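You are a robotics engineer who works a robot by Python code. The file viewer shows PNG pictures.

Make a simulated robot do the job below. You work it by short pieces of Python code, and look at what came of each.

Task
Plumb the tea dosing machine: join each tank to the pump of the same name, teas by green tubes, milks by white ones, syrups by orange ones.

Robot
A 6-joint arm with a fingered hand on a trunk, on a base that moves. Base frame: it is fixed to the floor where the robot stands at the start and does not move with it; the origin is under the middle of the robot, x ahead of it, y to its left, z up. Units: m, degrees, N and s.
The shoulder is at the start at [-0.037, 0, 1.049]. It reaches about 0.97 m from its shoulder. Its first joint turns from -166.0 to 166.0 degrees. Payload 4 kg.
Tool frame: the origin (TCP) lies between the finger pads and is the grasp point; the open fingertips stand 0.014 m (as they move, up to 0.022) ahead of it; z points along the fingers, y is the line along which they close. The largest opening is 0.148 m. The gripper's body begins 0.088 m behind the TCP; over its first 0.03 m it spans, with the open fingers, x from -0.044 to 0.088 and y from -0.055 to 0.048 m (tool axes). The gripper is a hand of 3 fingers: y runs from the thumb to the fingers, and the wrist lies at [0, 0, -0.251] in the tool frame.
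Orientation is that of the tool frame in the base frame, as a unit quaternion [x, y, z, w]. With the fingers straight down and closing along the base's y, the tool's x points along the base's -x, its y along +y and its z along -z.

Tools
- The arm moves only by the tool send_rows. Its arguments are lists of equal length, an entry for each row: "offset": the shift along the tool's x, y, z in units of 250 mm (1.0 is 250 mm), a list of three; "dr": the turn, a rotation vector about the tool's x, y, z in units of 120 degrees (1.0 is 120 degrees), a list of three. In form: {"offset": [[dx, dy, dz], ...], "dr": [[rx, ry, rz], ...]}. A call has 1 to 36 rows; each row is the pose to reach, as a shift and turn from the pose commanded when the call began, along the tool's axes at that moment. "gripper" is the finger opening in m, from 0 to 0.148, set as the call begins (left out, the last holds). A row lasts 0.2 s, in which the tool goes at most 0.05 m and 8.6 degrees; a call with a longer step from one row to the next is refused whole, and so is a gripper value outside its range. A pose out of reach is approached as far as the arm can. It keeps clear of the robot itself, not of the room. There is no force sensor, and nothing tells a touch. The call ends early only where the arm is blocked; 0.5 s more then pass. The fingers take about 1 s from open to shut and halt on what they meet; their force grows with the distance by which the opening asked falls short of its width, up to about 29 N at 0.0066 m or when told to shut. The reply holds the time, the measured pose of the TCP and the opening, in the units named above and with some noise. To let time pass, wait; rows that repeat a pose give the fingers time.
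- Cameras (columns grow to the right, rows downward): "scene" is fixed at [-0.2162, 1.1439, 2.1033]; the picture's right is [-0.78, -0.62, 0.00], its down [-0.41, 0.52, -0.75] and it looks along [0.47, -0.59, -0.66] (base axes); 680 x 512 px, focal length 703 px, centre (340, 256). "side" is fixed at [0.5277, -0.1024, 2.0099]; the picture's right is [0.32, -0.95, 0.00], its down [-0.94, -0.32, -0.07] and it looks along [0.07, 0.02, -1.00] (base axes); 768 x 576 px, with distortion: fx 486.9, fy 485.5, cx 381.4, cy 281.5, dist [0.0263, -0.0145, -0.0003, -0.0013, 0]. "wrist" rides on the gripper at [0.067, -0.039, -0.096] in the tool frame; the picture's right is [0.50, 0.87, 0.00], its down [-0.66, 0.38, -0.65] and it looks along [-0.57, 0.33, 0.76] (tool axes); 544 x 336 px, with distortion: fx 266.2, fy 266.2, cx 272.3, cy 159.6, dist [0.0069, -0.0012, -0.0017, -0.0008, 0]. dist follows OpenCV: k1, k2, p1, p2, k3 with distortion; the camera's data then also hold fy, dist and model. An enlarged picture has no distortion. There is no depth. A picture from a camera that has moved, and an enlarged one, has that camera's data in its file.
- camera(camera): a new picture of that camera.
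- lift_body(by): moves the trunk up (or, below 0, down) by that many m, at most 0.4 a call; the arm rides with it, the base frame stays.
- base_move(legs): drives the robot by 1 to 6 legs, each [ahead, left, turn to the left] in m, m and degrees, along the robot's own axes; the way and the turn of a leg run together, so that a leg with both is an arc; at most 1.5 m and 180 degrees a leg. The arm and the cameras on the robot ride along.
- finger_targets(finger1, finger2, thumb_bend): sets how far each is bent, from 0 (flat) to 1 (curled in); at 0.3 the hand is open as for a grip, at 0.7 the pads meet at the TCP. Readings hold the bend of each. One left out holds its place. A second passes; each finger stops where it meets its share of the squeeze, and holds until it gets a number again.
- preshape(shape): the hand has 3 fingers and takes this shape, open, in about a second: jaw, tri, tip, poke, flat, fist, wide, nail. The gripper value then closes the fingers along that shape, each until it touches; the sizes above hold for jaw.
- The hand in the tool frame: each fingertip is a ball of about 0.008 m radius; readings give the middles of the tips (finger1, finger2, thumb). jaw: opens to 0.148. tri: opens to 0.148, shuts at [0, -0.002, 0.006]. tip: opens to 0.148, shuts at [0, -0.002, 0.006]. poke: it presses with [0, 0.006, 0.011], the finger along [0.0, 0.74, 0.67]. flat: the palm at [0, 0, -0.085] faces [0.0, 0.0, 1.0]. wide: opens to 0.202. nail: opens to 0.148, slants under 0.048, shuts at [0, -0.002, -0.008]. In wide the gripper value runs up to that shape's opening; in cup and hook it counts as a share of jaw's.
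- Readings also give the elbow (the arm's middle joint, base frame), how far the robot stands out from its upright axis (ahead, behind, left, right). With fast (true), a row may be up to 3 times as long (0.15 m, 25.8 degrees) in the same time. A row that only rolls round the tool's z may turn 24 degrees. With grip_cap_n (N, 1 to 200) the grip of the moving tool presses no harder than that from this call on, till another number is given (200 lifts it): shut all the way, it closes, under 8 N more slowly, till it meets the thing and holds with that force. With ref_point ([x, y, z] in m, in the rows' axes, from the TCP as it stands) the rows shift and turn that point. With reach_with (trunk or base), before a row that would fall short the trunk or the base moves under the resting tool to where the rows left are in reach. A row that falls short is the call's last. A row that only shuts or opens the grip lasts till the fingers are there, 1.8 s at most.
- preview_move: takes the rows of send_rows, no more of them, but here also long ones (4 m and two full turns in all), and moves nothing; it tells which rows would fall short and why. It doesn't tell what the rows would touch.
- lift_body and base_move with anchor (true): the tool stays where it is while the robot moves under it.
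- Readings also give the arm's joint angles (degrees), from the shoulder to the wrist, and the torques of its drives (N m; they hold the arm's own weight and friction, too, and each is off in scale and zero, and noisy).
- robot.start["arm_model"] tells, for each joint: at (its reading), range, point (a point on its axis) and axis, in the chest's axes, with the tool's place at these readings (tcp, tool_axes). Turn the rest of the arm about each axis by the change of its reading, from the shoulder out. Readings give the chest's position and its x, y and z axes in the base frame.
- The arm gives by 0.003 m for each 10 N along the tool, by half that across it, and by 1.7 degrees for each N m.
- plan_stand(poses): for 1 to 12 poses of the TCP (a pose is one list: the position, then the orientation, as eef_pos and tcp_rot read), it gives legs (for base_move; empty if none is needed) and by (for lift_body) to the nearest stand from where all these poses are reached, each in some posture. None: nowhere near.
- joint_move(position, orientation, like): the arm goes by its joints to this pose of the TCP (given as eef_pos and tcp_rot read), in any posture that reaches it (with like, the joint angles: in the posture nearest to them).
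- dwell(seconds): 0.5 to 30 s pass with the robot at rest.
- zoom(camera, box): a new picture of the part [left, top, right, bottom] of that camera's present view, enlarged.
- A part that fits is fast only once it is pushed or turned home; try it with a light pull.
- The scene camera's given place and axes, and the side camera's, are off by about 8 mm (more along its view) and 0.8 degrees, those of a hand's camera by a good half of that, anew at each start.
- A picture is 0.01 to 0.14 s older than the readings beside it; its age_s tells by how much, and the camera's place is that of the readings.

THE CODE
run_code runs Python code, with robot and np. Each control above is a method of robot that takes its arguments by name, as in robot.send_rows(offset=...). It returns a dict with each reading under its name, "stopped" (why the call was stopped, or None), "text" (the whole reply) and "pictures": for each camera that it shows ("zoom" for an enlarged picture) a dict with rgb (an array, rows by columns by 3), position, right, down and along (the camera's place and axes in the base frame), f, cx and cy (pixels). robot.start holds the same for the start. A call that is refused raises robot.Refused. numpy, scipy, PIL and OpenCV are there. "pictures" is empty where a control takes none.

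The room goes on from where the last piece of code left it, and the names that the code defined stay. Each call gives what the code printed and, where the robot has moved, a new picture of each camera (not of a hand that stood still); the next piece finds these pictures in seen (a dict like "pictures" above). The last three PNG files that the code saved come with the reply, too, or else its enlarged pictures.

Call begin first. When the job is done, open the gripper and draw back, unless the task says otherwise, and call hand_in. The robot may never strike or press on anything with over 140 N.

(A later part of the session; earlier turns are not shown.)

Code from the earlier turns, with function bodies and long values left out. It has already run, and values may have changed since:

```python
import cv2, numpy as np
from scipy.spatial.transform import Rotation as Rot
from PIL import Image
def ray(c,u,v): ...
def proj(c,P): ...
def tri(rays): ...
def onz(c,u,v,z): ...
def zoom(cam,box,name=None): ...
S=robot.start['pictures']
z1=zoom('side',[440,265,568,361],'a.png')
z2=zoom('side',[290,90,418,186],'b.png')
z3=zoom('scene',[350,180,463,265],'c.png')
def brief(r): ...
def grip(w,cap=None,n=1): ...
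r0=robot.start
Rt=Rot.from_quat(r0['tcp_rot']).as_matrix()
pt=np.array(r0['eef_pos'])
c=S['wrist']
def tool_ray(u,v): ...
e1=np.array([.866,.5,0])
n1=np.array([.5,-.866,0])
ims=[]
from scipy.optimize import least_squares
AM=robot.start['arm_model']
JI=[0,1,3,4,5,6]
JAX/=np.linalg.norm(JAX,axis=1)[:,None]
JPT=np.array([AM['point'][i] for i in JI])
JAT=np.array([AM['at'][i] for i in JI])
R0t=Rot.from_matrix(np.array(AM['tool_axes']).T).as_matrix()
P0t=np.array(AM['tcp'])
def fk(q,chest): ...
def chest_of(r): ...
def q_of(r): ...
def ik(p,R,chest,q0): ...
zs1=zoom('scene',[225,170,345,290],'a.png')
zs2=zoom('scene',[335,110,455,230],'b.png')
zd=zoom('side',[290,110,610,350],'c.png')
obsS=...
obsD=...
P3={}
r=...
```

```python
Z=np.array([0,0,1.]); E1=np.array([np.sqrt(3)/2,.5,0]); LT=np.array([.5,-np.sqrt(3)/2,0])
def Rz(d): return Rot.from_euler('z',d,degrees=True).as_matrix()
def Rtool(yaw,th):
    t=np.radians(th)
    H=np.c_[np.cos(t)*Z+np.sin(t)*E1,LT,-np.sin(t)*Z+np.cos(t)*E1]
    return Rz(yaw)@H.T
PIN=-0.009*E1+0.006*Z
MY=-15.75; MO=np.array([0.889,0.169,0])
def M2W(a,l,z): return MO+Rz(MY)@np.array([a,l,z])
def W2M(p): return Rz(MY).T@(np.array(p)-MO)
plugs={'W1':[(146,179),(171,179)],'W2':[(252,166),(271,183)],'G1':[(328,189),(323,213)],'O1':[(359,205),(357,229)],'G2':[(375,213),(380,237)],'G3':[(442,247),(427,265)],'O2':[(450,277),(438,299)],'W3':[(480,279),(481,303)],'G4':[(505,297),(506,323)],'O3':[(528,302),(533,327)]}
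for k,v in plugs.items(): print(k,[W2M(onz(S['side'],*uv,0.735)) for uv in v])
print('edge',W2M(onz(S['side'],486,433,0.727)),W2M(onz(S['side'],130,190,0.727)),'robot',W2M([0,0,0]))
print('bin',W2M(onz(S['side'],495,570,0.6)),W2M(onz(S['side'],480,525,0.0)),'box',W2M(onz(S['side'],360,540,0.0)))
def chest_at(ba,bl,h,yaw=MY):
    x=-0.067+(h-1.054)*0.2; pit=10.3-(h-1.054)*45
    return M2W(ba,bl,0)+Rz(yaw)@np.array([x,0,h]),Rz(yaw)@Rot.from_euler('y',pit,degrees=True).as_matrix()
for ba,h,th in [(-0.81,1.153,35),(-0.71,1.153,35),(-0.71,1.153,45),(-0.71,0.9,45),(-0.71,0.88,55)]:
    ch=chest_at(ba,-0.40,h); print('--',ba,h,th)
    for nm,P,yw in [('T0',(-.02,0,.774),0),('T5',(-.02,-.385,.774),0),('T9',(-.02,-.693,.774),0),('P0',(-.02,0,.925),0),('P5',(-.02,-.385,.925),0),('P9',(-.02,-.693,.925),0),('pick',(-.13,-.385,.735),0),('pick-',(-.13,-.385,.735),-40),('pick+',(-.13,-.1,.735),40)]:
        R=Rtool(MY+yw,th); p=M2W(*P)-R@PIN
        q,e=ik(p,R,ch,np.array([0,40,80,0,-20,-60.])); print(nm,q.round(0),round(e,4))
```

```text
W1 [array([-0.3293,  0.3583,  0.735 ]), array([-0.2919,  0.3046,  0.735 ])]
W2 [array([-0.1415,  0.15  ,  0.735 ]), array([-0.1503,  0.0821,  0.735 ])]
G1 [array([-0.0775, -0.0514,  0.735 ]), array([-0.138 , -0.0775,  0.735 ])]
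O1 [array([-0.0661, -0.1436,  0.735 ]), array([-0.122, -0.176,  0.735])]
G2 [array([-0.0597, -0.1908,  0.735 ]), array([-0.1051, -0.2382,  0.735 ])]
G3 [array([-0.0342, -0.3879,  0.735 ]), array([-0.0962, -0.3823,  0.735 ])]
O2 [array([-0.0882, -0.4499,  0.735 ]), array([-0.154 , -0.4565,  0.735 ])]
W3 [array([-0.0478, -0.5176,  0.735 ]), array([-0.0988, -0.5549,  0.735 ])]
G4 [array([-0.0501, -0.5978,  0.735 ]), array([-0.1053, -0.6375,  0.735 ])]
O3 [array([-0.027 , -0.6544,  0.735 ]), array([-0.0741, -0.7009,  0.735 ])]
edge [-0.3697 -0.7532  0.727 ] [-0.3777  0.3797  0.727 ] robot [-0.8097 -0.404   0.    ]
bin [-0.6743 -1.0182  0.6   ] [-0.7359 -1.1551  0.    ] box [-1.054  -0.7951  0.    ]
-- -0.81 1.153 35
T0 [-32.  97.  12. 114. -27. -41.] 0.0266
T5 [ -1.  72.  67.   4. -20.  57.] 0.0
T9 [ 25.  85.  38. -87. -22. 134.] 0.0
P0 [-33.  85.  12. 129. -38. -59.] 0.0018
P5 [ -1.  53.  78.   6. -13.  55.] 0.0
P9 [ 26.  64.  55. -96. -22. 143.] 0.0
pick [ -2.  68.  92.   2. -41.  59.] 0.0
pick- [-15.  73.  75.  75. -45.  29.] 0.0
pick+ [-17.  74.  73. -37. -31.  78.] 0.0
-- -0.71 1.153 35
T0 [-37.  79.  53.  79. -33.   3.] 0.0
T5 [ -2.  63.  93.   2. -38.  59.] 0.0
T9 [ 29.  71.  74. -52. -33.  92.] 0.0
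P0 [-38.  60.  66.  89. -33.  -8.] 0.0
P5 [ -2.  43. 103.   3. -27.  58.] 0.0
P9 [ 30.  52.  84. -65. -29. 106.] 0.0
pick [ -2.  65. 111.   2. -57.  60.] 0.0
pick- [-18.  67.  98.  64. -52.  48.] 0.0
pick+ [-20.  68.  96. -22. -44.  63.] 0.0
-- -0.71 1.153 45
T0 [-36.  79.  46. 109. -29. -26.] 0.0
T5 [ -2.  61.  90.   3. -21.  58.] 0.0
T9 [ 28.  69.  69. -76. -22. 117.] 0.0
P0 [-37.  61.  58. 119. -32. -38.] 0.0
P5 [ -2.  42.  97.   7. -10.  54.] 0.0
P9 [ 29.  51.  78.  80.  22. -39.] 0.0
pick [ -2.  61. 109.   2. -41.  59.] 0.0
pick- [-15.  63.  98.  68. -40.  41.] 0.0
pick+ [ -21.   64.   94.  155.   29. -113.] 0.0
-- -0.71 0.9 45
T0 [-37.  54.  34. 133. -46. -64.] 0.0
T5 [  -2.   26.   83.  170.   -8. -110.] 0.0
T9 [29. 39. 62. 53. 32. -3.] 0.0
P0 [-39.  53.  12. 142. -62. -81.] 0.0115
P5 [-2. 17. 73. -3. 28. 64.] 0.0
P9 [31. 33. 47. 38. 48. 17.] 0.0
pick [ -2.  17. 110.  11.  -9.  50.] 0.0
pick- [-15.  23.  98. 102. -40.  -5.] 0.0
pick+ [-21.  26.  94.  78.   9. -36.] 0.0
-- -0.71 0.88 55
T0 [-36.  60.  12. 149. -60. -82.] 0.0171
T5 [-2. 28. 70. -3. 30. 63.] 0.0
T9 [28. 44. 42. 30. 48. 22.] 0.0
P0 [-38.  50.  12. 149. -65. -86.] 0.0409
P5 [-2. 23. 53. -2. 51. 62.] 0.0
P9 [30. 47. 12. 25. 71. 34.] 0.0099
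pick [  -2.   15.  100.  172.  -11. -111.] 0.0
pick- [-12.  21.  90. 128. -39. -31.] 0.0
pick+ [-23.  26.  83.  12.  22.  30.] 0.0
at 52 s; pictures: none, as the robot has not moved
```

```python
class St: pass
st=St()
def upd(r):
    st.r=r; st.p=np.array(r['eef_pos']); st.R=Rot.from_quat(r['tcp_rot']).as_matrix(); st.q=q_of(r); st.ch=chest_of(r)
    if r.get('stopped'): print('STOPPED:',r['stopped'])
    return r
def rows_to(p,R,p0,R0,step=0.03,astep=6.0,nmin=1):
    dp=R0.T@(p-p0); rv=Rot.from_matrix(R0.T@R).as_rotvec()
    n=max(nmin,int(np.ceil(np.linalg.norm(dp)/step)),int(np.ceil(np.degrees(np.linalg.norm(rv))/astep)))
    return dp,rv,n
def checkpath(p,R,n=12,verbose=False):
    q=st.q.copy(); rv=Rot.from_matrix(st.R.T@R).as_rotvec(); out=[]
    for s in np.linspace(0,1,n+1)[1:]:
        q,e=ik(st.p+s*(p-st.p),st.R@Rot.from_rotvec(s*rv).as_matrix(),st.ch,q); out.append(np.r_[q,e])
    out=np.array(out)
    if verbose: print(out.round(3))
    return out
def go(p,R=None,step=0.03,astep=6.0,nmin=1,**kw):
    R=st.R if R is None else R
    p=np.array(p,float)
    dp,rv,n=rows_to(p,R,st.p,st.R,step,astep,nmin)
    if n>36:
        s=0.5; go(st.p+s*(p-st.p),st.R@Rot.from_rotvec(s*rv).as_matrix(),step,astep,**kw)
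        if st.r.get('stopped'): return st.r
        return go(p,R,step,astep)
    ss=np.arange(1,n+1)/n
    r=robot.send_rows(offset=[(s*dp/0.25).tolist() for s in ss],dr=[(s*np.degrees(rv)/120).tolist() for s in ss],**kw)
    return upd(r)
def perr(p,R): return (st.p-p).round(4),np.degrees(Rot.from_matrix(st.R@R.T).as_rotvec()).round(2)
r=upd(robot.base_move(legs=[[0,0,-15.65],[0.12,-0.09,0]])); print(r['text'])
print(W2M([*r['robot x, y, heading'][:2],0]))
TH=40
R=Rtool(MY,TH); p=M2W(-0.2,-0.5,0.98)
checkpath(p,R,verbose=True);
```

```text
time_s: 55.2
eef_pos: [0.369, -0.3262, 1.2516]
tcp_rot: [0.136, 0.991, 0.0, 0.0]
width: 0.1476
shape: jaw
bend: [0.3, 0.3, 0.3]
fingertips: [[0.0707, 0.0405, 0.0057], [-0.0714, 0.0419, 0.0061], [0.0006, -0.0821, 0.006]]
joint angles: [22.5, -9.3, 0.0, 104.1, 2.3, 79.7, -112.8]
joint torques: [0.0, -7.37, -0.19, -6.94, 0.07, -0.07, 0.05]
elbow: [0.0949, -0.1096, 1.528]
trunk travel left (down, up): [-0.298, 0.019]
robot x, y, heading: [0.0918, -0.1188, -16.0]
stands out: [0.406, 0.26, 0.355, 0.26]
chest position: [0.0477, -0.1067, 1.1544]
chest axes: [[0.958, -0.2676, -0.1029], [0.2691, 0.9631, 0.0004], [0.099, -0.0281, 0.9947]]
[-0.6891 -0.4934  0.    ]
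[[  24.048   -7.259  106.062    8.136   76.233 -104.41     0.   ]
 [  25.379   -5.759  108.854   14.229   71.834  -96.702    0.   ]
 [  26.406   -4.55   112.355   20.653   66.496  -89.799    0.   ]
 [  26.996   -3.506  116.446   27.637   60.295  -83.862    0.   ]
 [  27.008   -2.472  120.96    35.612   53.35   -79.184    0.   ]
 [  26.284   -1.256  125.69    45.349   45.863  -76.343    0.   ]
 [  24.66     0.366  130.381   58.239   38.252  -76.478    0.   ]
 [  21.982    2.637  134.725   76.594   31.434  -81.593    0.   ]
 [  18.157    5.779  138.352  102.535   27.207  -93.452    0.   ]
 [  13.226    9.905  140.849  132.667   27.529 -108.303    0.   ]
 [   7.445   14.908  141.82   158.669   31.85  -117.613    0.   ]
 [   1.294   20.439  140.99   178.413   37.345 -119.398    0.   ]]
at 55 s; pictures: scene, wrist, side
```

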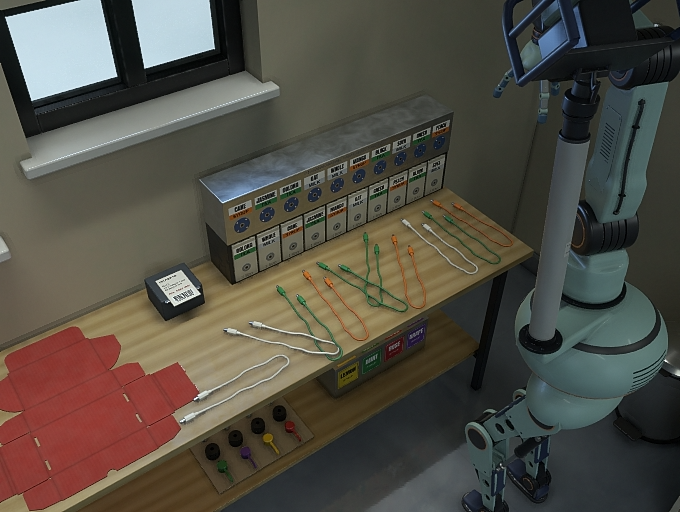

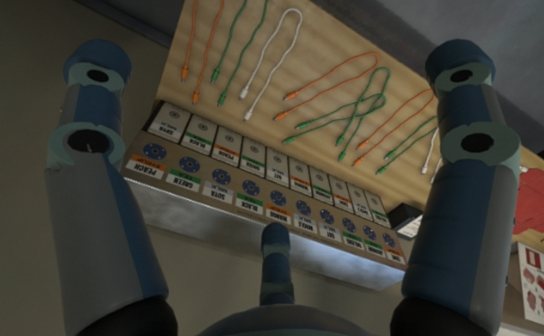

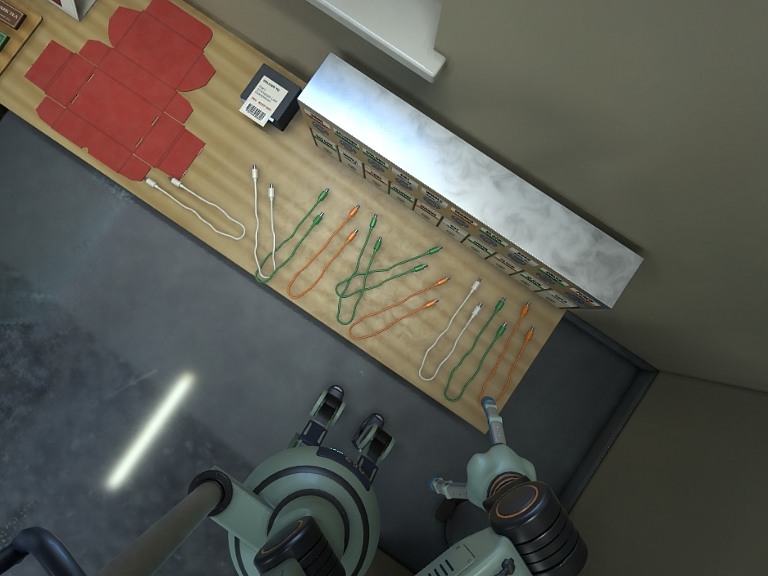

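```python
R=Rtool(MY,TH); p=M2W(-0.22,-0.5,1.08)
q,e=ik(p,R,st.ch,np.array([0,20,120,0,-30,60.])); print(q,e)
for s in np.linspace(0,1,7): print(W2M(fk(st.q+s*(q-st.q),st.ch)[0]))
def like(q): return [float(q[0]),float(q[1]),0.,*map(float,q[2:])]
r=upd(robot.joint_move(position=p.tolist(),orientation=Rot.from_matrix(R).as_quat().tolist(),like=like(q))); print(r['text']); print(perr(p,R))
```

```text
[  1.4283   1.0763 142.1501  -3.2255 -19.1507  62.3089] 1.5349637841856375e-11
[-0.3666 -0.6171  1.2523]
[-0.3228 -0.6158  1.2052]
[-0.2852 -0.6063  1.1645]
[-0.255  -0.5888  1.1311]
[-0.2333 -0.5643  1.1056]
[-0.2214 -0.5341  1.0885]
[-0.22 -0.5   1.08]
time_s: 58.8
eef_pos: [0.543, -0.2519, 1.0805]
tcp_rot: [0.899, 0.113, 0.39, 0.166]
width: 0.1476
shape: jaw
bend: [0.3, 0.3, 0.3]
fingertips: [[0.0707, 0.0405, 0.0057], [-0.0714, 0.0419, 0.0061], [0.0006, -0.0821, 0.006]]
joint angles: [1.5, 1.1, 0.0, 141.9, -3.3, -19.1, 62.3]
joint torques: [-0.24, -9.62, -0.18, -5.53, 0.08, -0.8, 0.07]
elbow: [0.1563, -0.1403, 1.5165]
trunk travel left (down, up): [-0.298, 0.019]
robot x, y, heading: [0.0921, -0.1191, -16.0]
stands out: [0.539, 0.26, 0.355, 0.26]
chest position: [0.0474, -0.1064, 1.1543]
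chest axes: [[0.9581, -0.2677, -0.1024], [0.2691, 0.9631, 0.0], [0.0986, -0.0275, 0.9947]]
(array([0.0015, 0.0006, 0.0005]), array([-0.2 , -0.09, -0.  ]))
at 59 s; pictures: scene, wrist, side
```

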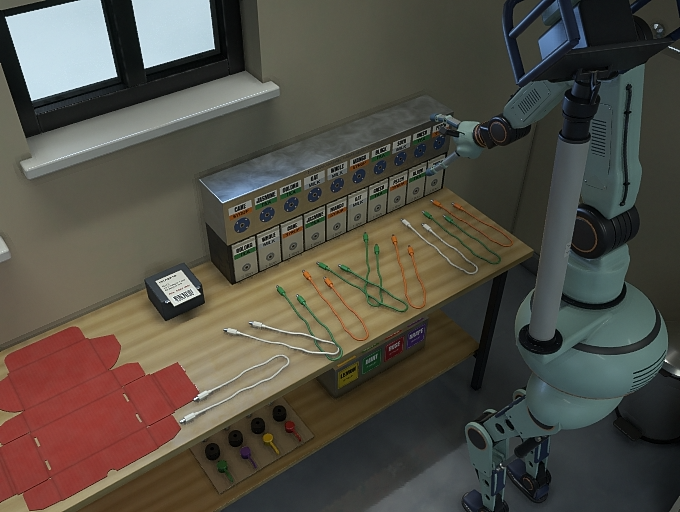

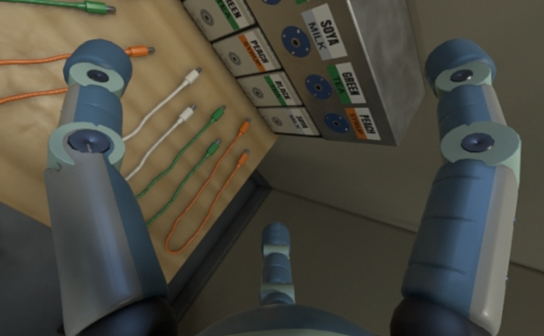

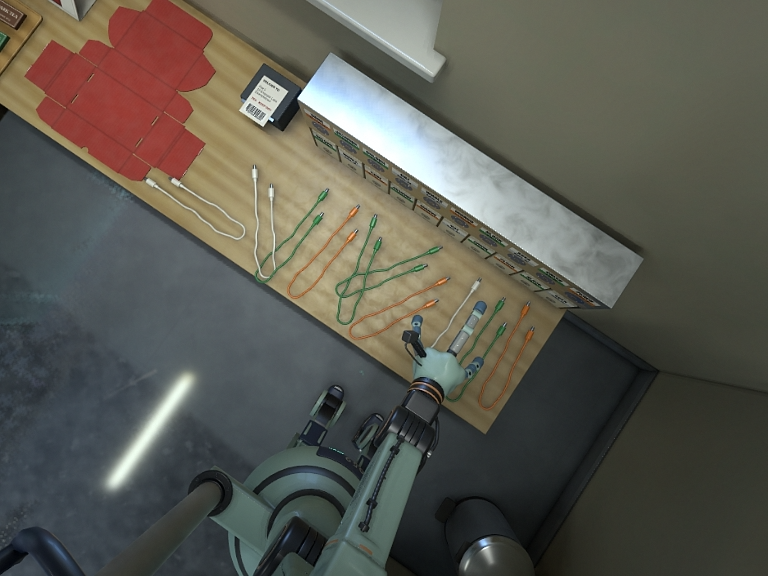

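```python
import time
SOCK={(k,i):M2W(0,-0.077*i,z) for k,z in (('P',0.925),('T',0.774)) for i in range(10)}
def cam(name='wrist'):
    r=robot.camera(camera=name); return r['pictures'][name],r
t0=time.time()
R=Rtool(MY,TH); p=M2W(-0.11,-0.54,0.96)
go(p,R); print(perr(p,R),st.q)
c,r=cam(); print(r.keys(), time.time()-t0)
uv=proj(c,SOCK['P',7])[0]; print(uv)
zz=zoom('wrist',[uv[0]-45,uv[1]-28,uv[0]+45,uv[1]+28],'a.png'); print({a:b for a,b in zz.items() if a!='rgb'},zz['rgb'].shape,time.time()-t0)
p=M2W(-0.11,-0.54,0.83)
go(p,R); print(perr(p,R),st.q)
c,r=cam()
uv=proj(c,SOCK['T',7])[0]; print(uv)
zz=zoom('wrist',[uv[0]-45,uv[1]-28,uv[0]+45,uv[1]+28],'b.png');print(time.time()-t0)
```

```text
(array([-0.0001, -0.0006, -0.001 ]), array([-0.21,  0.01, -0.02])) [  6.9  30.1 123.8 -11.2 -30.1  65.8]
dict_keys(['stopped', 'text', 'taken', 'pictures']) 1.3665120601654053
[326.012   29.2572]
{'position': array([ 0.6068, -0.243 ,  1.0507]), 'right': array([ 0.4005, -0.63  ,  0.6653]), 'down': array([-0.8936, -0.4291,  0.1316]), 'along': array([ 0.2026, -0.6472, -0.7349]), 'f': 1593.9, 'cx': -49.1, 'cy': 944.8, 'age_s': 0.05} (333, 544, 3) 1.8296215534210205
(array([-0.0014,  0.0002,  0.0001]), array([ 0.15,  0.18, -0.02])) [  6.6  49.6 118.3  -8.  -43.6  62.2]
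[305.5357  35.5525]
3.448418378829956
at 62 s; pictures: scene, wrist, side, a.png, b.png
```

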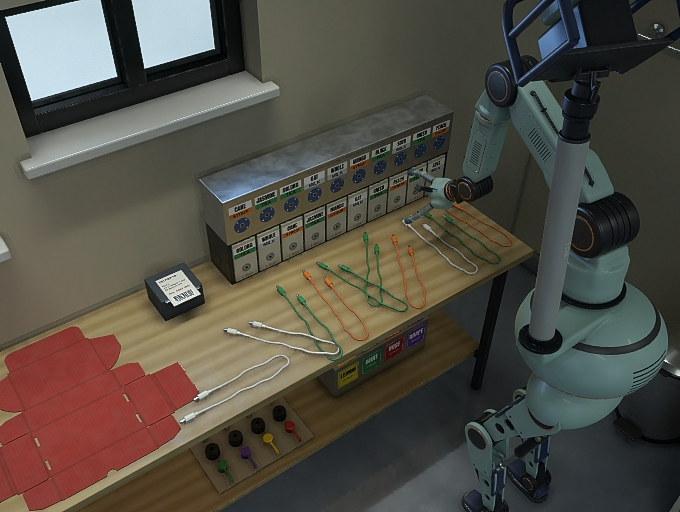

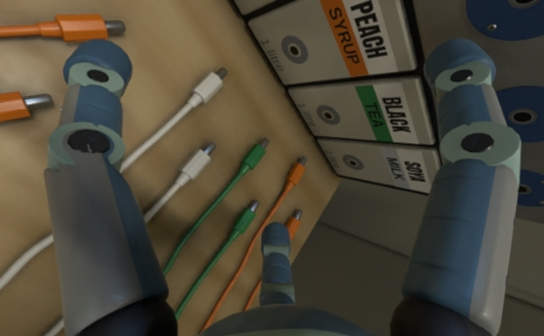

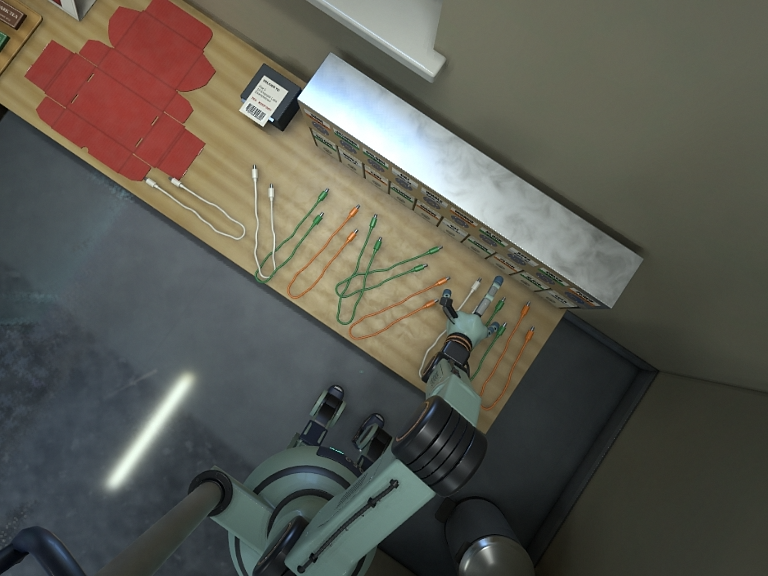

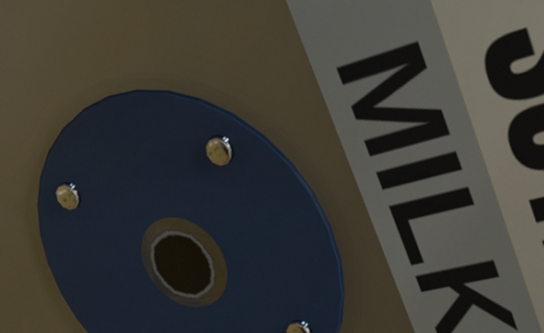

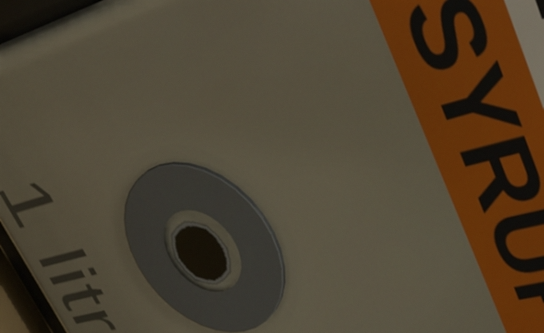

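```python
def zoom_at(camname,uv,k=6):
    W,H={'wrist':(544,336),'side':(768,576),'scene':(680,512)}[camname]
    w=W/k;h=H/k
    x0=int(round(np.clip(uv[0]-w/2,0,W-w-1)));y0=int(round(np.clip(uv[1]-h/2,0,H-h-1)))
    return zoom(camname,[x0,y0,x0+np.ceil(w),y0+np.ceil(h)])
def find_hole(c,P,rad=0.004,search=0.025,dbg=False):
    g=cv2.GaussianBlur(c['rgb'].astype(np.float32).mean(2),(0,0),1.0)
    ang=np.linspace(0,2*np.pi,24,endpoint=False); L=Rz(MY)@[0,1,0]
    ring=proj(c,P+rad*(np.outer(np.cos(ang),L)+np.outer(np.sin(ang),Z))); A0=cv2.contourArea(ring.astype(np.float32))
    uv=proj(c,P)[0]; sc=c['f']/np.linalg.norm(P-c['position']); best=None
    for th in np.linspace(g.min()+4,np.percentile(g,70),14):
        cs,_=cv2.findContours((g<th).astype(np.uint8),cv2.RETR_LIST,cv2.CHAIN_APPROX_NONE)
        for cn in cs:
            if len(cn)<12: continue
            A=cv2.contourArea(cn)
            if not 0.55*A0<A<1.45*A0: continue
            e=cv2.fitEllipse(cn); Ae=np.pi*e[1][0]*e[1][1]/4
            if abs(Ae/A-1)>0.04: continue
            if np.linalg.norm(np.array(e[0])-uv)>search*sc: continue
            rr=ring-uv+e[0]; pts=cn[:,0].astype(float)
            d=np.array([abs(cv2.pointPolygonTest(rr.astype(np.float32),(float(x),float(y)),True)) for x,y in pts[::3]])
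            if d.std()/sc>0.0004: continue
            if best is None: best=[]
            best.append((e[0][0],e[0][1],np.sqrt(A/A0)*rad,th))
    if not best: return None
    b=np.array(best); m=np.median(b,0); b=b[np.linalg.norm(b[:,:2]-m[:2],axis=1)<0.001*sc]
    if len(b)==0: return None
    if dbg: print(b)
    return np.median(b,0)[:3]
print(find_hole(zz,SOCK['T',7],dbg=True))
OBS=[]
def tool_of_cam(c): # nominal tool pose from the nominal wrist camera pose
    Rc=np.c_[c['right'],c['down'],c['along']]; Rt_=Rc@RC0.T
    return c['position']-Rt_@PC0,Rt_
c=S['wrist']; RC0=Rt.T@np.c_[c['right'],c['down'],c['along']]; PC0=Rt.T@(c['position']-pt); print(RC0,PC0)
def collect(keys=None,off=np.zeros(3),fix=lambda c:c,search=0.025):
    c,_=cam(); n=[]
    for k,P in SOCK.items():
        if keys is not None and k not in keys: continue
        d=P+off-c['position']
        if d@c['along']<0.05 or np.linalg.norm(d)>0.4 or (d@(Rz(MY)@[1,0,0]))/np.linalg.norm(d)<0.42: continue
        uv=proj(fix(c),P+off)[0]
        if not(20<uv[0]<524 and 15<uv[1]<320): continue
        z=zoom_at('wrist',uv); h=find_hole(fix(z),P+off,search=search)
        if h is not None:
            OBS.append(('wrist',{a:b for a,b in z.items() if a!='rgb'},k,h)); n.append((k,round(h[2],4)))
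    return n
o,d=ray(zz,201,252); P=SOCK['T',7]; off=o+d*((P-o)@d)-P; print(off)
print(collect(off=off))
```

```text
[[200.4711 252.471    0.0034  18.7491]
 [200.4575 252.5617   0.0034  23.9813]
 [200.4681 252.5366   0.0035  29.2135]
 [200.4471 252.5474   0.0036  34.4457]
 [200.4277 252.5407   0.0036  39.6779]
 [200.4406 252.5076   0.0037  44.9101]
 [200.4348 252.5836   0.0037  50.1423]]
[200.4471 252.5407   0.0036]
[[ 0.5003 -0.6547 -0.5666]
 [ 0.8658  0.379   0.3267]
 [ 0.0009 -0.654   0.7565]] [ 0.0669 -0.039  -0.0967]
[-0.011  -0.0017 -0.0077]
[(('T', 7), np.float64(0.0038)), (('T', 8), np.float64(0.0038)), (('T', 9), np.float64(0.0038))]
at 62 s; pictures: 082_zoom.png, 083_zoom.png, 084_zoom.png
```

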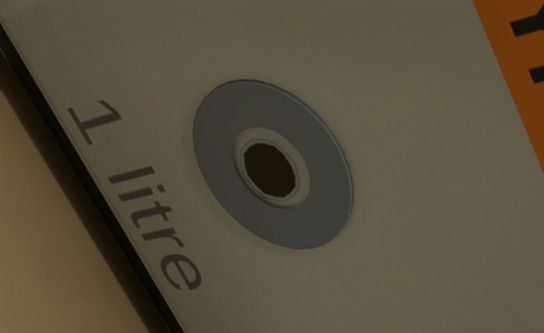

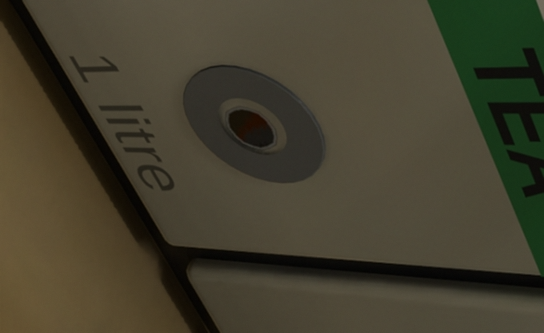

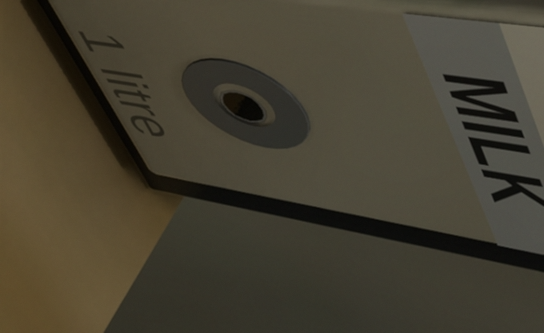

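```python
def Rroll(R,d): return R@Rz(d)
poses=[(-0.12,-0.45,0.85,0,40,0),(-0.12,-0.35,0.86,15,35,30),(-0.13,-0.30,0.88,10,30,60),(-0.12,-0.22,0.86,10,35,0),(-0.13,-0.20,0.97,15,25,-20),(-0.12,-0.33,0.98,0,25,50),(-0.12,-0.45,0.99,10,25,0),(-0.12,-0.58,0.99,15,25,60),(-0.13,-0.66,0.97,20,20,-30),(-0.12,-0.66,0.87,20,30,30),(-0.12,-0.56,0.86,-15,35,70),(-0.12,-0.50,0.87,20,30,-40),(-0.17,-0.50,0.90,10,25,20)]
for a,l,z,yw,th,ro in poses:
    R=Rroll(Rtool(MY+yw,th),ro); p=M2W(a,l,z)
    cp=checkpath(p,R)
    if np.abs(cp[:,4]).min()<12 or cp[:,6].max()>1e-3 or (np.abs(cp[:,5])>165).any() or cp[:,2].max()>145: print('skip',cp[-1]); continue
    go(p,R); robot.dwell(seconds=0.5); print(perr(p,R),st.q,[k for k,_ in collect(off=off)])
Image.fromarray(cam()[0]['rgb']).save('a.png')
```

```text
(array([-0.0005,  0.0002,  0.0005]), array([ 0.43, -0.12,  0.02])) [ -5.7  46.2 121.6   6.5 -43.7  58.9] [('T', 6), ('T', 7), ('T', 8)]
(array([0.0002, 0.0016, 0.0003]), array([-0.34,  0.13, -0.08])) [-12.9  47.6 120.6  -0.7 -48.8  88. ] [('T', 4), ('T', 5), ('T', 6), ('T', 7)]
(array([-0.0002, -0.001 , -0.0011]), array([ 0.08, -0.11,  0.27])) [-22.2  47.7 121.4  14.  -55.2 116.1] [('T', 2), ('T', 3), ('T', 4), ('T', 5)]
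(array([ 0.0004,  0.0001, -0.0001]), array([ 0.12, -0.21, -0.21])) [-30.8  50.7 110.4  27.7 -43.7  49.2] [('T', 3), ('T', 4), ('T', 5), ('T', 6)]
(array([ 0.0006, -0.0004,  0.0021]), array([0.14, 0.31, 0.08])) [-32.7  38.5 118.8  23.  -49.1  29.4] [('P', 2), ('P', 3), ('P', 4), ('T', 2), ('T', 3), ('T', 4)]
(array([-0.0001,  0.0006,  0.0004]), array([-0.1 , -0.42, -0.25])) [-24.3  35.2 125.4  29.2 -54.  100.2] [('P', 3), ('P', 4), ('P', 5), ('P', 6), ('T', 3), ('T', 4), ('T', 5)]
(array([ 0.0005, -0.0003, -0.001 ]), array([-0.13,  0.03,  0.17])) [ -0.3  31.2 131.5 -10.8 -53.7  62.2] [('P', 6), ('P', 7), ('P', 8), ('P', 9), ('T', 5), ('T', 6), ('T', 7)]
(array([-0.0006, -0.0006,  0.0001]), array([ 0.23,  0.06, -0.04])) [ 21.8  33.3 125.5 -43.2 -54.2 133.8] [('P', 6), ('P', 7), ('P', 8), ('P', 9), ('T', 7), ('T', 8), ('T', 9)]
(array([-0.0002,  0.0002, -0.0004]), array([-0.03,  0.2 ,  0.13])) [ 34.5  42.2 116.8 -60.5 -63.8  46.8] [('P', 8), ('P', 9), ('T', 8), ('T', 9)]
(array([ 0.0022, -0.0004,  0.0002]), array([ 0.01, -0.06, -0.14])) [ 31.5  51.9 109.8 -58.8 -54.9 105. ] [('T', 8), ('T', 9)]
(array([-0.0019,  0.0009, -0.0013]), array([-0.31,  0.1 ,  0.05])) [  2.   47.1 122.7  14.  -50.8 128.6] [('T', 6), ('T', 7), ('T', 8)]
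(array([ 0.0003, -0.0013,  0.0015]), array([ 0.16,  0.08, -0.02])) [ 11.9  48.5 121.2 -34.  -56.8  24.5] [('P', 6), ('P', 7), ('P', 8), ('T', 6), ('T', 7), ('T', 8), ('T', 9)]
(array([-0.0002,  0.0013,  0.0006]), array([-0.21, -0.1 ,  0.25])) [  8.2  45.8 135.1 -17.7 -71.8  78.4] [('P', 7), ('P', 8), ('T', 6), ('T', 7), ('T', 8)]
at 101 s; pictures: scene, wrist, side, a.png
```

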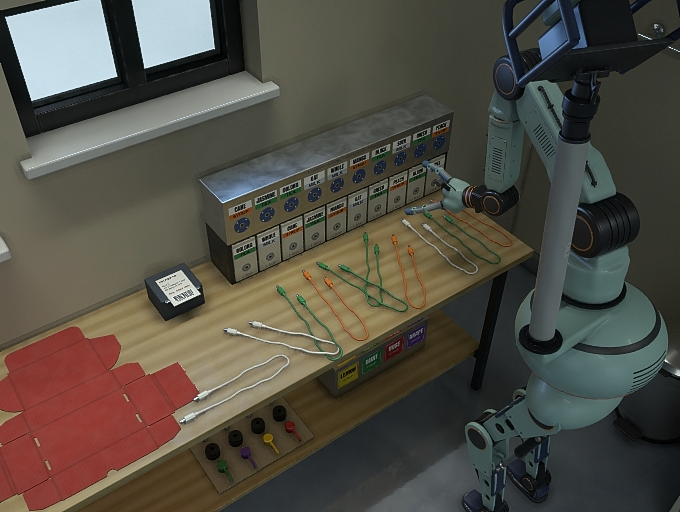

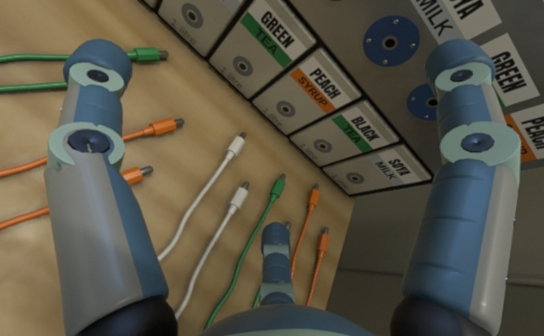

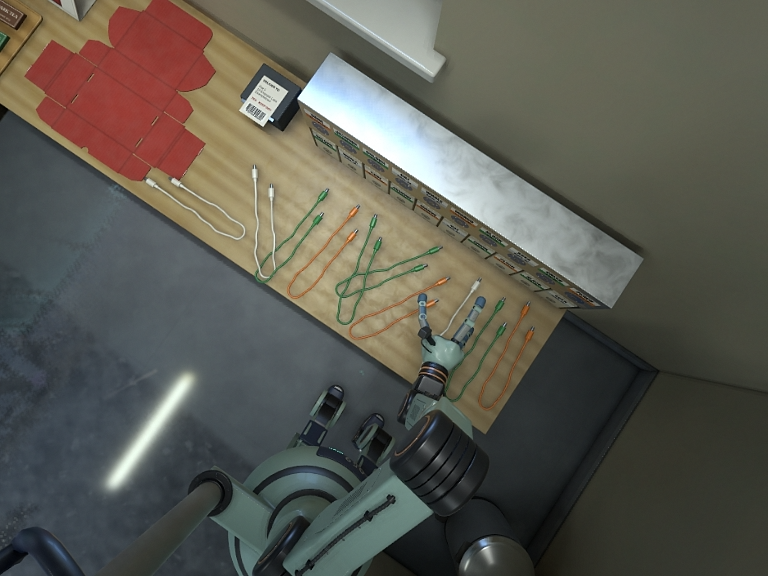

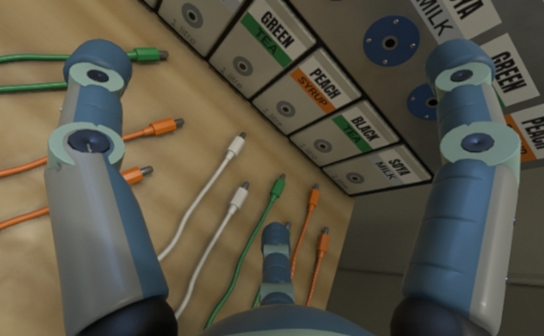

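```python
def corr(c,x):
    Rc=np.c_[c['right'],c['down'],c['along']]; Rc=Rot.from_matrix(Rc).as_matrix()
    d=dict(c); d['position']=np.array(c['position'])+Rc@x[:3]
    Rn=Rc@Rot.from_rotvec(x[3:6]).as_matrix(); d['right'],d['down'],d['along']=Rn.T
    return d
def sockpos(m,k):
    return np.array([m[0],m[1],0])+Rz(m[2])@np.array([m[6] if k[0]=='P' else 0,-m[5]*k[1],m[4] if k[0]=='P' else m[3]])
def res(x):
    out=[]
    for n,c,k,h in OBS:
        cc=corr(c,x[:6]); P=sockpos(x[6:13],k)
        out+=list((proj(cc,P)[0]-h[:2])/cc['f']*np.linalg.norm(P-cc['position'])*1000)
    return np.array(out)
x0=np.r_[np.zeros(6),0.889,0.169,MY,0.774,0.925,0.077,0]
s=least_squares(res,x0,loss='soft_l1',f_scale=0.5,x_scale=np.r_[[.001]*3,[.005]*3,.001,.001,.1,.001,.001,.0001,.001]); print(s.x.round(5)); rr=res(s.x).reshape(-1,2); print(rr.std(0))
J=s.jac; print(np.sqrt(np.diag(np.linalg.inv(J.T@J)))*0.3)
for o,e in zip(OBS,rr): print(o[2],e.round(2),round(o[3][2],4),end=' | ')
```

```text
[ -0.0027   0.0013  -0.013    0.0039   0.0002   0.0022   0.8901   0.1697 -15.436    0.7535   0.9051   0.0779  -0.    ]
[0.4392 0.5222]
[0.0003 0.0004 0.0003 0.0011 0.0009 0.0006 0.0004 0.0002 0.0281 0.0003 0.0002 0.     0.0002]
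('T', 7) [-0.25 -0.67] 0.0038 | ('T', 8) [-0.28 -0.47] 0.0038 | ('T', 9) [-0.37 -0.4 ] 0.0038 | ('T', 6) [ 0.21 -0.17] 0.0038 | ('T', 7) [0.05 0.1 ] 0.0038 | ('T', 8) [0.05 0.45] 0.0039 | ('T', 4) [0.33 1.03] 0.0038 | ('T', 5) [0.05 0.97] 0.0038 | ('T', 6) [-0.07  0.98] 0.0038 | ('T', 7) [-0.18  1.11] 0.0038 | ('T', 2) [-0.47 -0.04] 0.0038 | ('T', 3) [-0.52  0.08] 0.0038 | ('T', 4) [-0.51  0.23] 0.0038 | ('T', 5) [-0.64  0.4 ] 0.0037 | ('T', 3) [ 0.05 -0.57] 0.0039 | ('T', 4) [-0.11 -0.56] 0.0038 | ('T', 5) [-0.21 -0.44] 0.0038 | ('T', 6) [-0.33 -0.4 ] 0.004 | ('P', 2) [0.03 0.47] 0.004 | ('P', 3) [-0.19 -0.06] 0.004 | ('P', 4) [-0.33 -0.35] 0.004 | ('T', 2) [0.94 0.64] 0.004 | ('T', 3) [0.59 0.11] 0.004 | ('T', 4) [ 0.35 -0.1 ] 0.004 | ('P', 3) [0.26 0.73] 0.0038 | ('P', 4) [-0.01  0.71] 0.0038 | ('P', 5) [-0.18  0.75] 0.0038 | ('P', 6) [-0.39  0.85] 0.0038 | ('T', 3) [0.26 0.61] 0.0038 | ('T', 4) [0.09 0.68] 0.0038 | ('T', 5) [0.05 0.8 ] 0.0038 | ('P', 6) [-0.03 -0.32] 0.0039 | ('P', 7) [-0.13 -0.27] 0.0039 | ('P', 8) [-0.14 -0.06] 0.0038 | ('P', 9) [-0.16  0.16] 0.0038 | ('T', 5) [ 0.21 -0.14] 0.0038 | ('T', 6) [ 0.02 -0.15] 0.0037 | ('T', 7) [-0.06 -0.03] 0.0039 | ('P', 6) [ 0.21 -0.84] 0.0038 | ('P', 7) [ 0.09 -0.55] 0.0038 | ('P', 8) [ 0.03 -0.34] 0.0038 | ('P', 9) [ 0.21 -0.15] 0.0037 | ('T', 7) [-0.01 -0.56] 0.0038 | ('T', 8) [-0.03 -0.31] 0.0039 | ('T', 9) [-0.05 -0.11] 0.0038 | ('P', 8) [-1.03 -0.23] 0.0039 | ('P', 9) [-0.95  0.03] 0.0039 | ('T', 8) [-1.34  0.21] 0.0039 | ('T', 9) [-1.44  0.44] 0.0039 | ('T', 8) [-0.3   0.74] 0.0038 | ('T', 9) [-0.58  0.82] 0.0039 | ('T', 6) [-0.06 -0.73] 0.0037 | ('T', 7) [ 0.36 -0.59] 0.0038 | ('T', 8) [ 0.71 -0.44] 0.0037 | ('P', 6) [0.54 0.01] 0.0038 | ('P', 7) [0.42 0.16] 0.0039 | ('P', 8) [0.28 0.4 ] 0.0039 | ('T', 6) [ 0.58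 -0.02] 0.0039 | ('T', 7) [0.3  0.05] 0.0039 | ('T', 8) [0.12 0.19] 0.0039 | ('T', 9) [-0.08  0.46] 0.0039 | ('P', 7) [ 0.23 -0.81] 0.0038 | ('P', 8) [ 0.3  -0.67] 0.0038 | ('T', 6) [ 0.69 -0.75] 0.0038 | ('T', 7) [ 0.45 -0.54] 0.0039 | ('T', 8) [ 0.41 -0.43] 0.0038 |
at 101 s; pictures: none, as the robot has not moved
```

```python
XW=s.x[:6].copy(); MP=s.x[6:13].copy()
MY=MP[2]; MO=np.array([MP[0],MP[1],0]); SOCK={k:sockpos(MP,k) for k in SOCK}
CORR={'wrist':XW,'side':np.zeros(6),'scene':np.zeros(6)}
go(M2W(-0.17,-0.50,0.90),Rtool(MY,TH))
def fing(f1=None,f2=None,th=None):
    kw={}
    if f1 is not None: kw['finger1']=f1
    if f2 is not None: kw['finger2']=f2
    if th is not None: kw['thumb_bend']=th
    return upd(robot.finger_targets(**kw))
fing(1.0,0.4,0.4); fing(None,0.64,0.64); brief(st.r)
def draw_ball(im,c,P,rad,col):
    d=P-c['position']; d/=np.linalg.norm(d); u=np.cross(d,Z);u/=np.linalg.norm(u);v=np.cross(d,u)
    ang=np.linspace(0,2*np.pi,40); pts=proj(c,P+rad*(np.outer(np.cos(ang),u)+np.outer(np.sin(ang),v)))
    cv2.polylines(im,[(pts*16).astype(np.int32)],True,col,1,cv2.LINE_AA,4)
z=zoom('wrist',[180,70,380,195]); im=np.clip(z['rgb']*2.0,0,255).astype(np.uint8)
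for t in st.r['fingertips']:
    P=st.p+st.R@t; draw_ball(im,z,P,0.008,(255,0,0)); draw_ball(im,corr(z,XW),P,0.008,(0,255,0))
Image.fromarray(im).resize((1088,680)).save('a.png')
zz=zoom_at('side',proj(S['side'],st.p)[0],6); Image.fromarray(zz['rgb']).save('b.png')
zz=zoom_at('scene',proj(S['scene'],st.p)[0],6); Image.fromarray(zz['rgb']).save('c.png')
```

```text
t 104.4 stop None pos [0.593, -0.2687, 0.9003] rot [0.899, 0.112, 0.39, 0.162] w 0.0287 bend [0.94, 0.64, 0.36] tips [[-0.0192, -0.0103, -0.0328], [-0.0173, 0.0089, 0.0056], [-0.0003, -0.0189, 0.0058]]
at 104 s; pictures: scene, wrist, side, a.png, b.png, c.png
```

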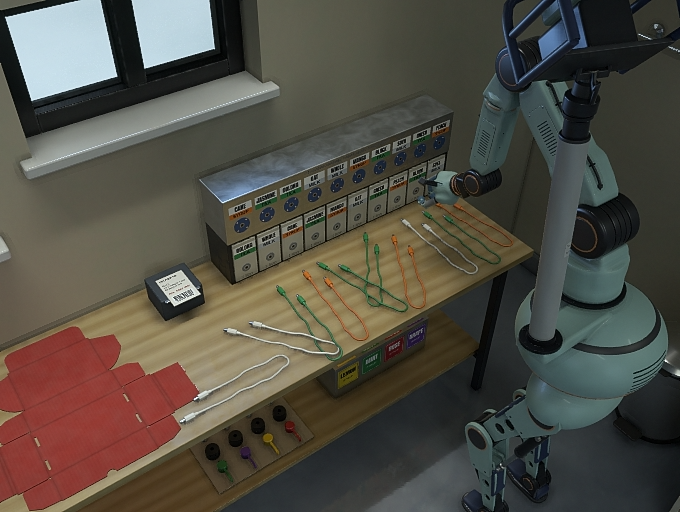

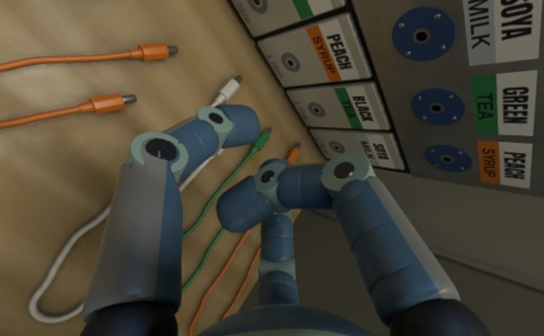

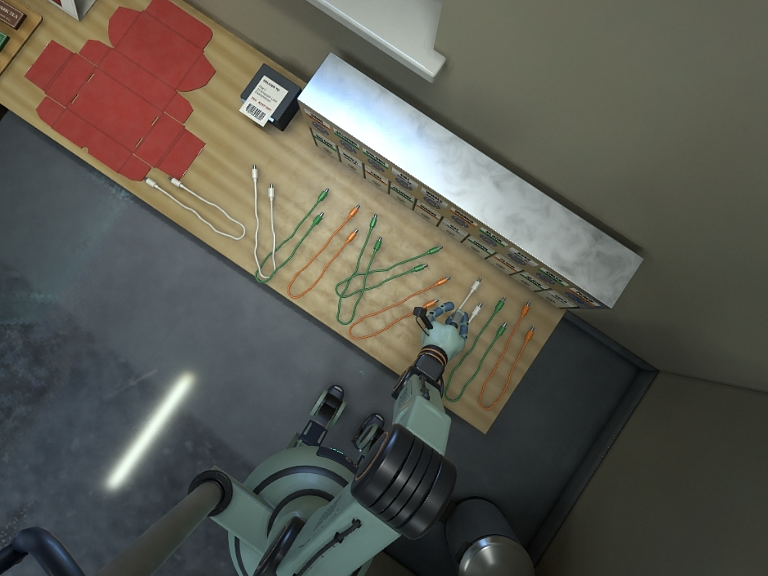

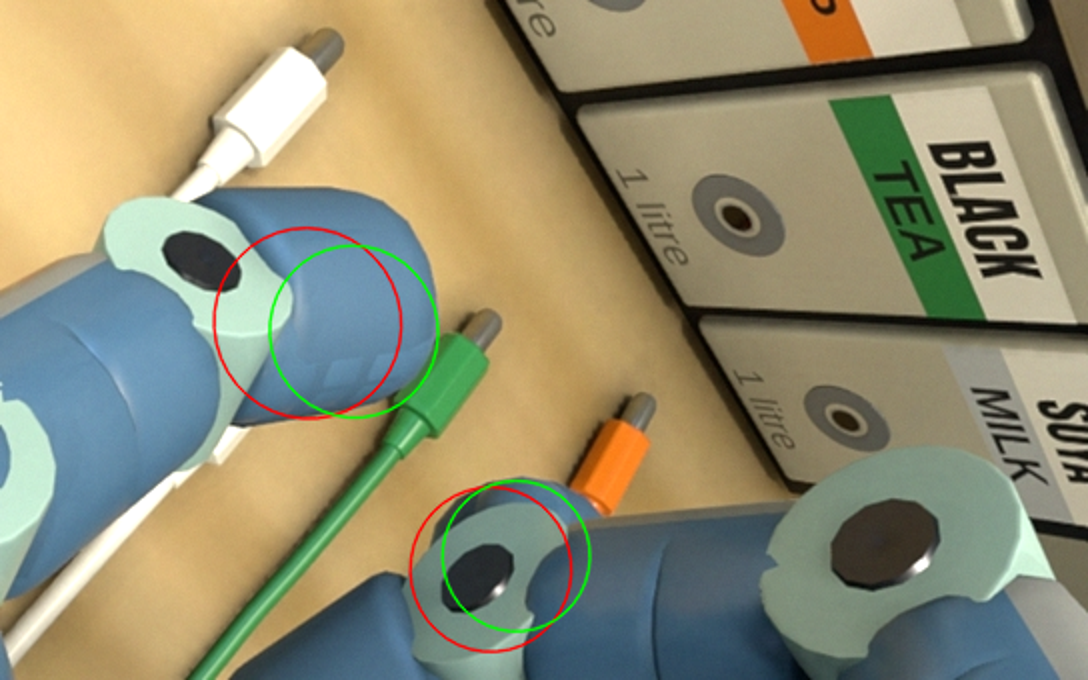

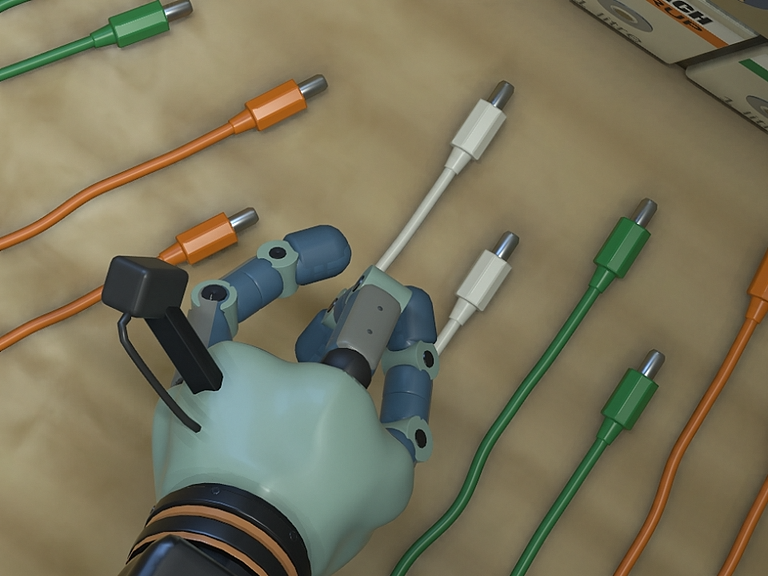

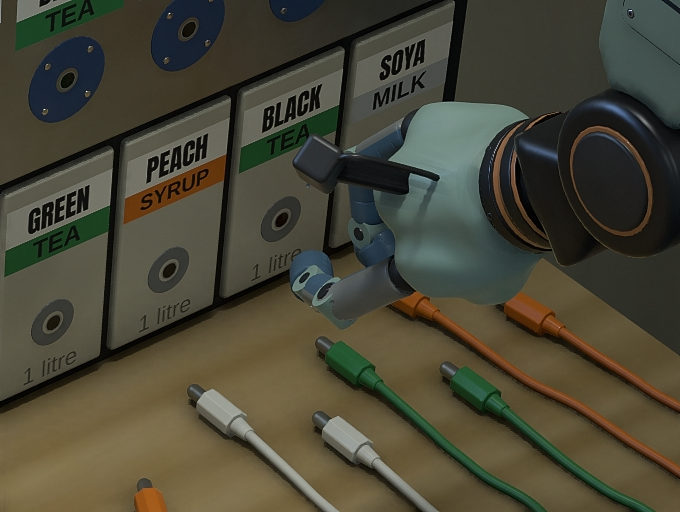

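```python
def fitcam(obs,extra=[],x0=np.zeros(6)):
    def f(x):
        out=[]
        for (c,u,v),P in obs:
            cc=corr(c,x); out+=list((proj(cc,P)[0]-[u,v])/cc['f']*np.linalg.norm(P-cc['position'])*1000)
        return np.r_[out,x[:3]/np.array([.008,.008,.016])*0.3,x[3:]/0.014*0.3]
    s=least_squares(f,x0,x_scale=0.001); return s.x,f(s.x)[:-6].reshape(-1,2)
CORR['scene'],e=fitcam([(obsS[k],SOCK[k]) for k in obsS]); print(CORR['scene'],e.std(0))
CORR['side'],e=fitcam([(obsD[k],SOCK[k]) for k in obsD]); print(CORR['side'],e.std(0))
def CZ(name,P,k=6):
    c0=cam(name)[0] if name=='wrist' else S[name]
    return corr(zoom_at(name,proj(corr(c0,CORR[name]),P)[0],k),CORR[name])
print(tri([ray(corr(z1,CORR['side']),244,78),ray(corr(z3,CORR['scene']),306,237)]))
print(tri([ray(corr(z1,CORR['side']),248,228),ray(corr(z3,CORR['scene']),433,264)]))
print(tri([ray(corr(z1,CORR['side']),389,195),ray(corr(z3,CORR['scene']),436,188)]))
print(tri([ray(corr(z1,CORR['side']),535,221),ray(corr(z3,CORR['scene']),487,124)]))
```

```text
[-0.0071  0.0069  0.0103 -0.0029  0.0039 -0.0103] [0.2239 0.2785]
[-0.0022  0.0091 -0.003   0.004   0.0029  0.0008] [0.2446 0.5262]
(array([ 0.7053, -0.3239,  0.7129]), [7.876281618601635e-06, 7.876281618517193e-06])
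(array([ 0.6416, -0.3463,  0.7136]), [0.00038452441840899513, 0.00038452441840910095])
(array([ 0.6761, -0.4014,  0.7127]), [0.0001957050834281073, 0.00019570508342844195])
(array([ 0.6864, -0.4668,  0.7116]), [3.467969798668413e-05, 3.4679697986659936e-05])
at 104 s; pictures: none, as the robot has not moved
```

```python
TH=45
ZP=0.7127
def side_pt(c,u,v,z=ZP): return onz(c,u,v,z)
cz=corr(z1,CORR['side'])
tip=side_pt(cz,248,228); rear=side_pt(cz,205,298); ax=(tip-rear)/np.linalg.norm(tip-rear); yaw=np.degrees(np.arctan2(ax[1],ax[0])); print(W2M(tip),W2M(rear),yaw-MY,np.linalg.norm(tip-rear))
def gopin(P,yaw,th=None,**kw):
    R=Rtool(yaw,TH if th is None else th); return go(np.array(P)-R@PIN,R,**kw)
def pinpos(): return st.p+st.R@PIN
fing(None,0.5,0.5); fing(1.0); brief(st.r)
ctr=tip-ax*0.025
views=[]
for d in [(-0.03,0.0,0.04),(-0.03,-0.03,0.035)]:
    gopin(ctr+Rz(yaw)@d,yaw); print(st.q)
    views.append(CZ('wrist',ctr,3))
Image.fromarray(np.vstack([cv2.resize(v['rgb'],None,fx=2,fy=2,interpolation=cv2.INTER_CUBIC) for v in views])).save('a.png')
```

```text
[-0.1018 -0.5633  0.7127] [-0.1386 -0.5646  0.7127] 2.0211069161006225 0.03680191242963976
t 106.6 stop None pos [0.593, -0.2688, 0.9003] rot [0.899, 0.112, 0.39, 0.162] w 0.0389 bend [1.0, 0.5, 0.41] tips [[-0.0176, -0.0111, -0.0458], [-0.0388, 0.022, 0.0069], [0.0001, -0.0341, -0.0007]]
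[ 11.3  57.5 117.3 -14.3 -45.9  61.1]
[ 15.4  58.1 115.6 -19.6 -44.9  62.7]
at 109 s; pictures: scene, wrist, side, a.png
```

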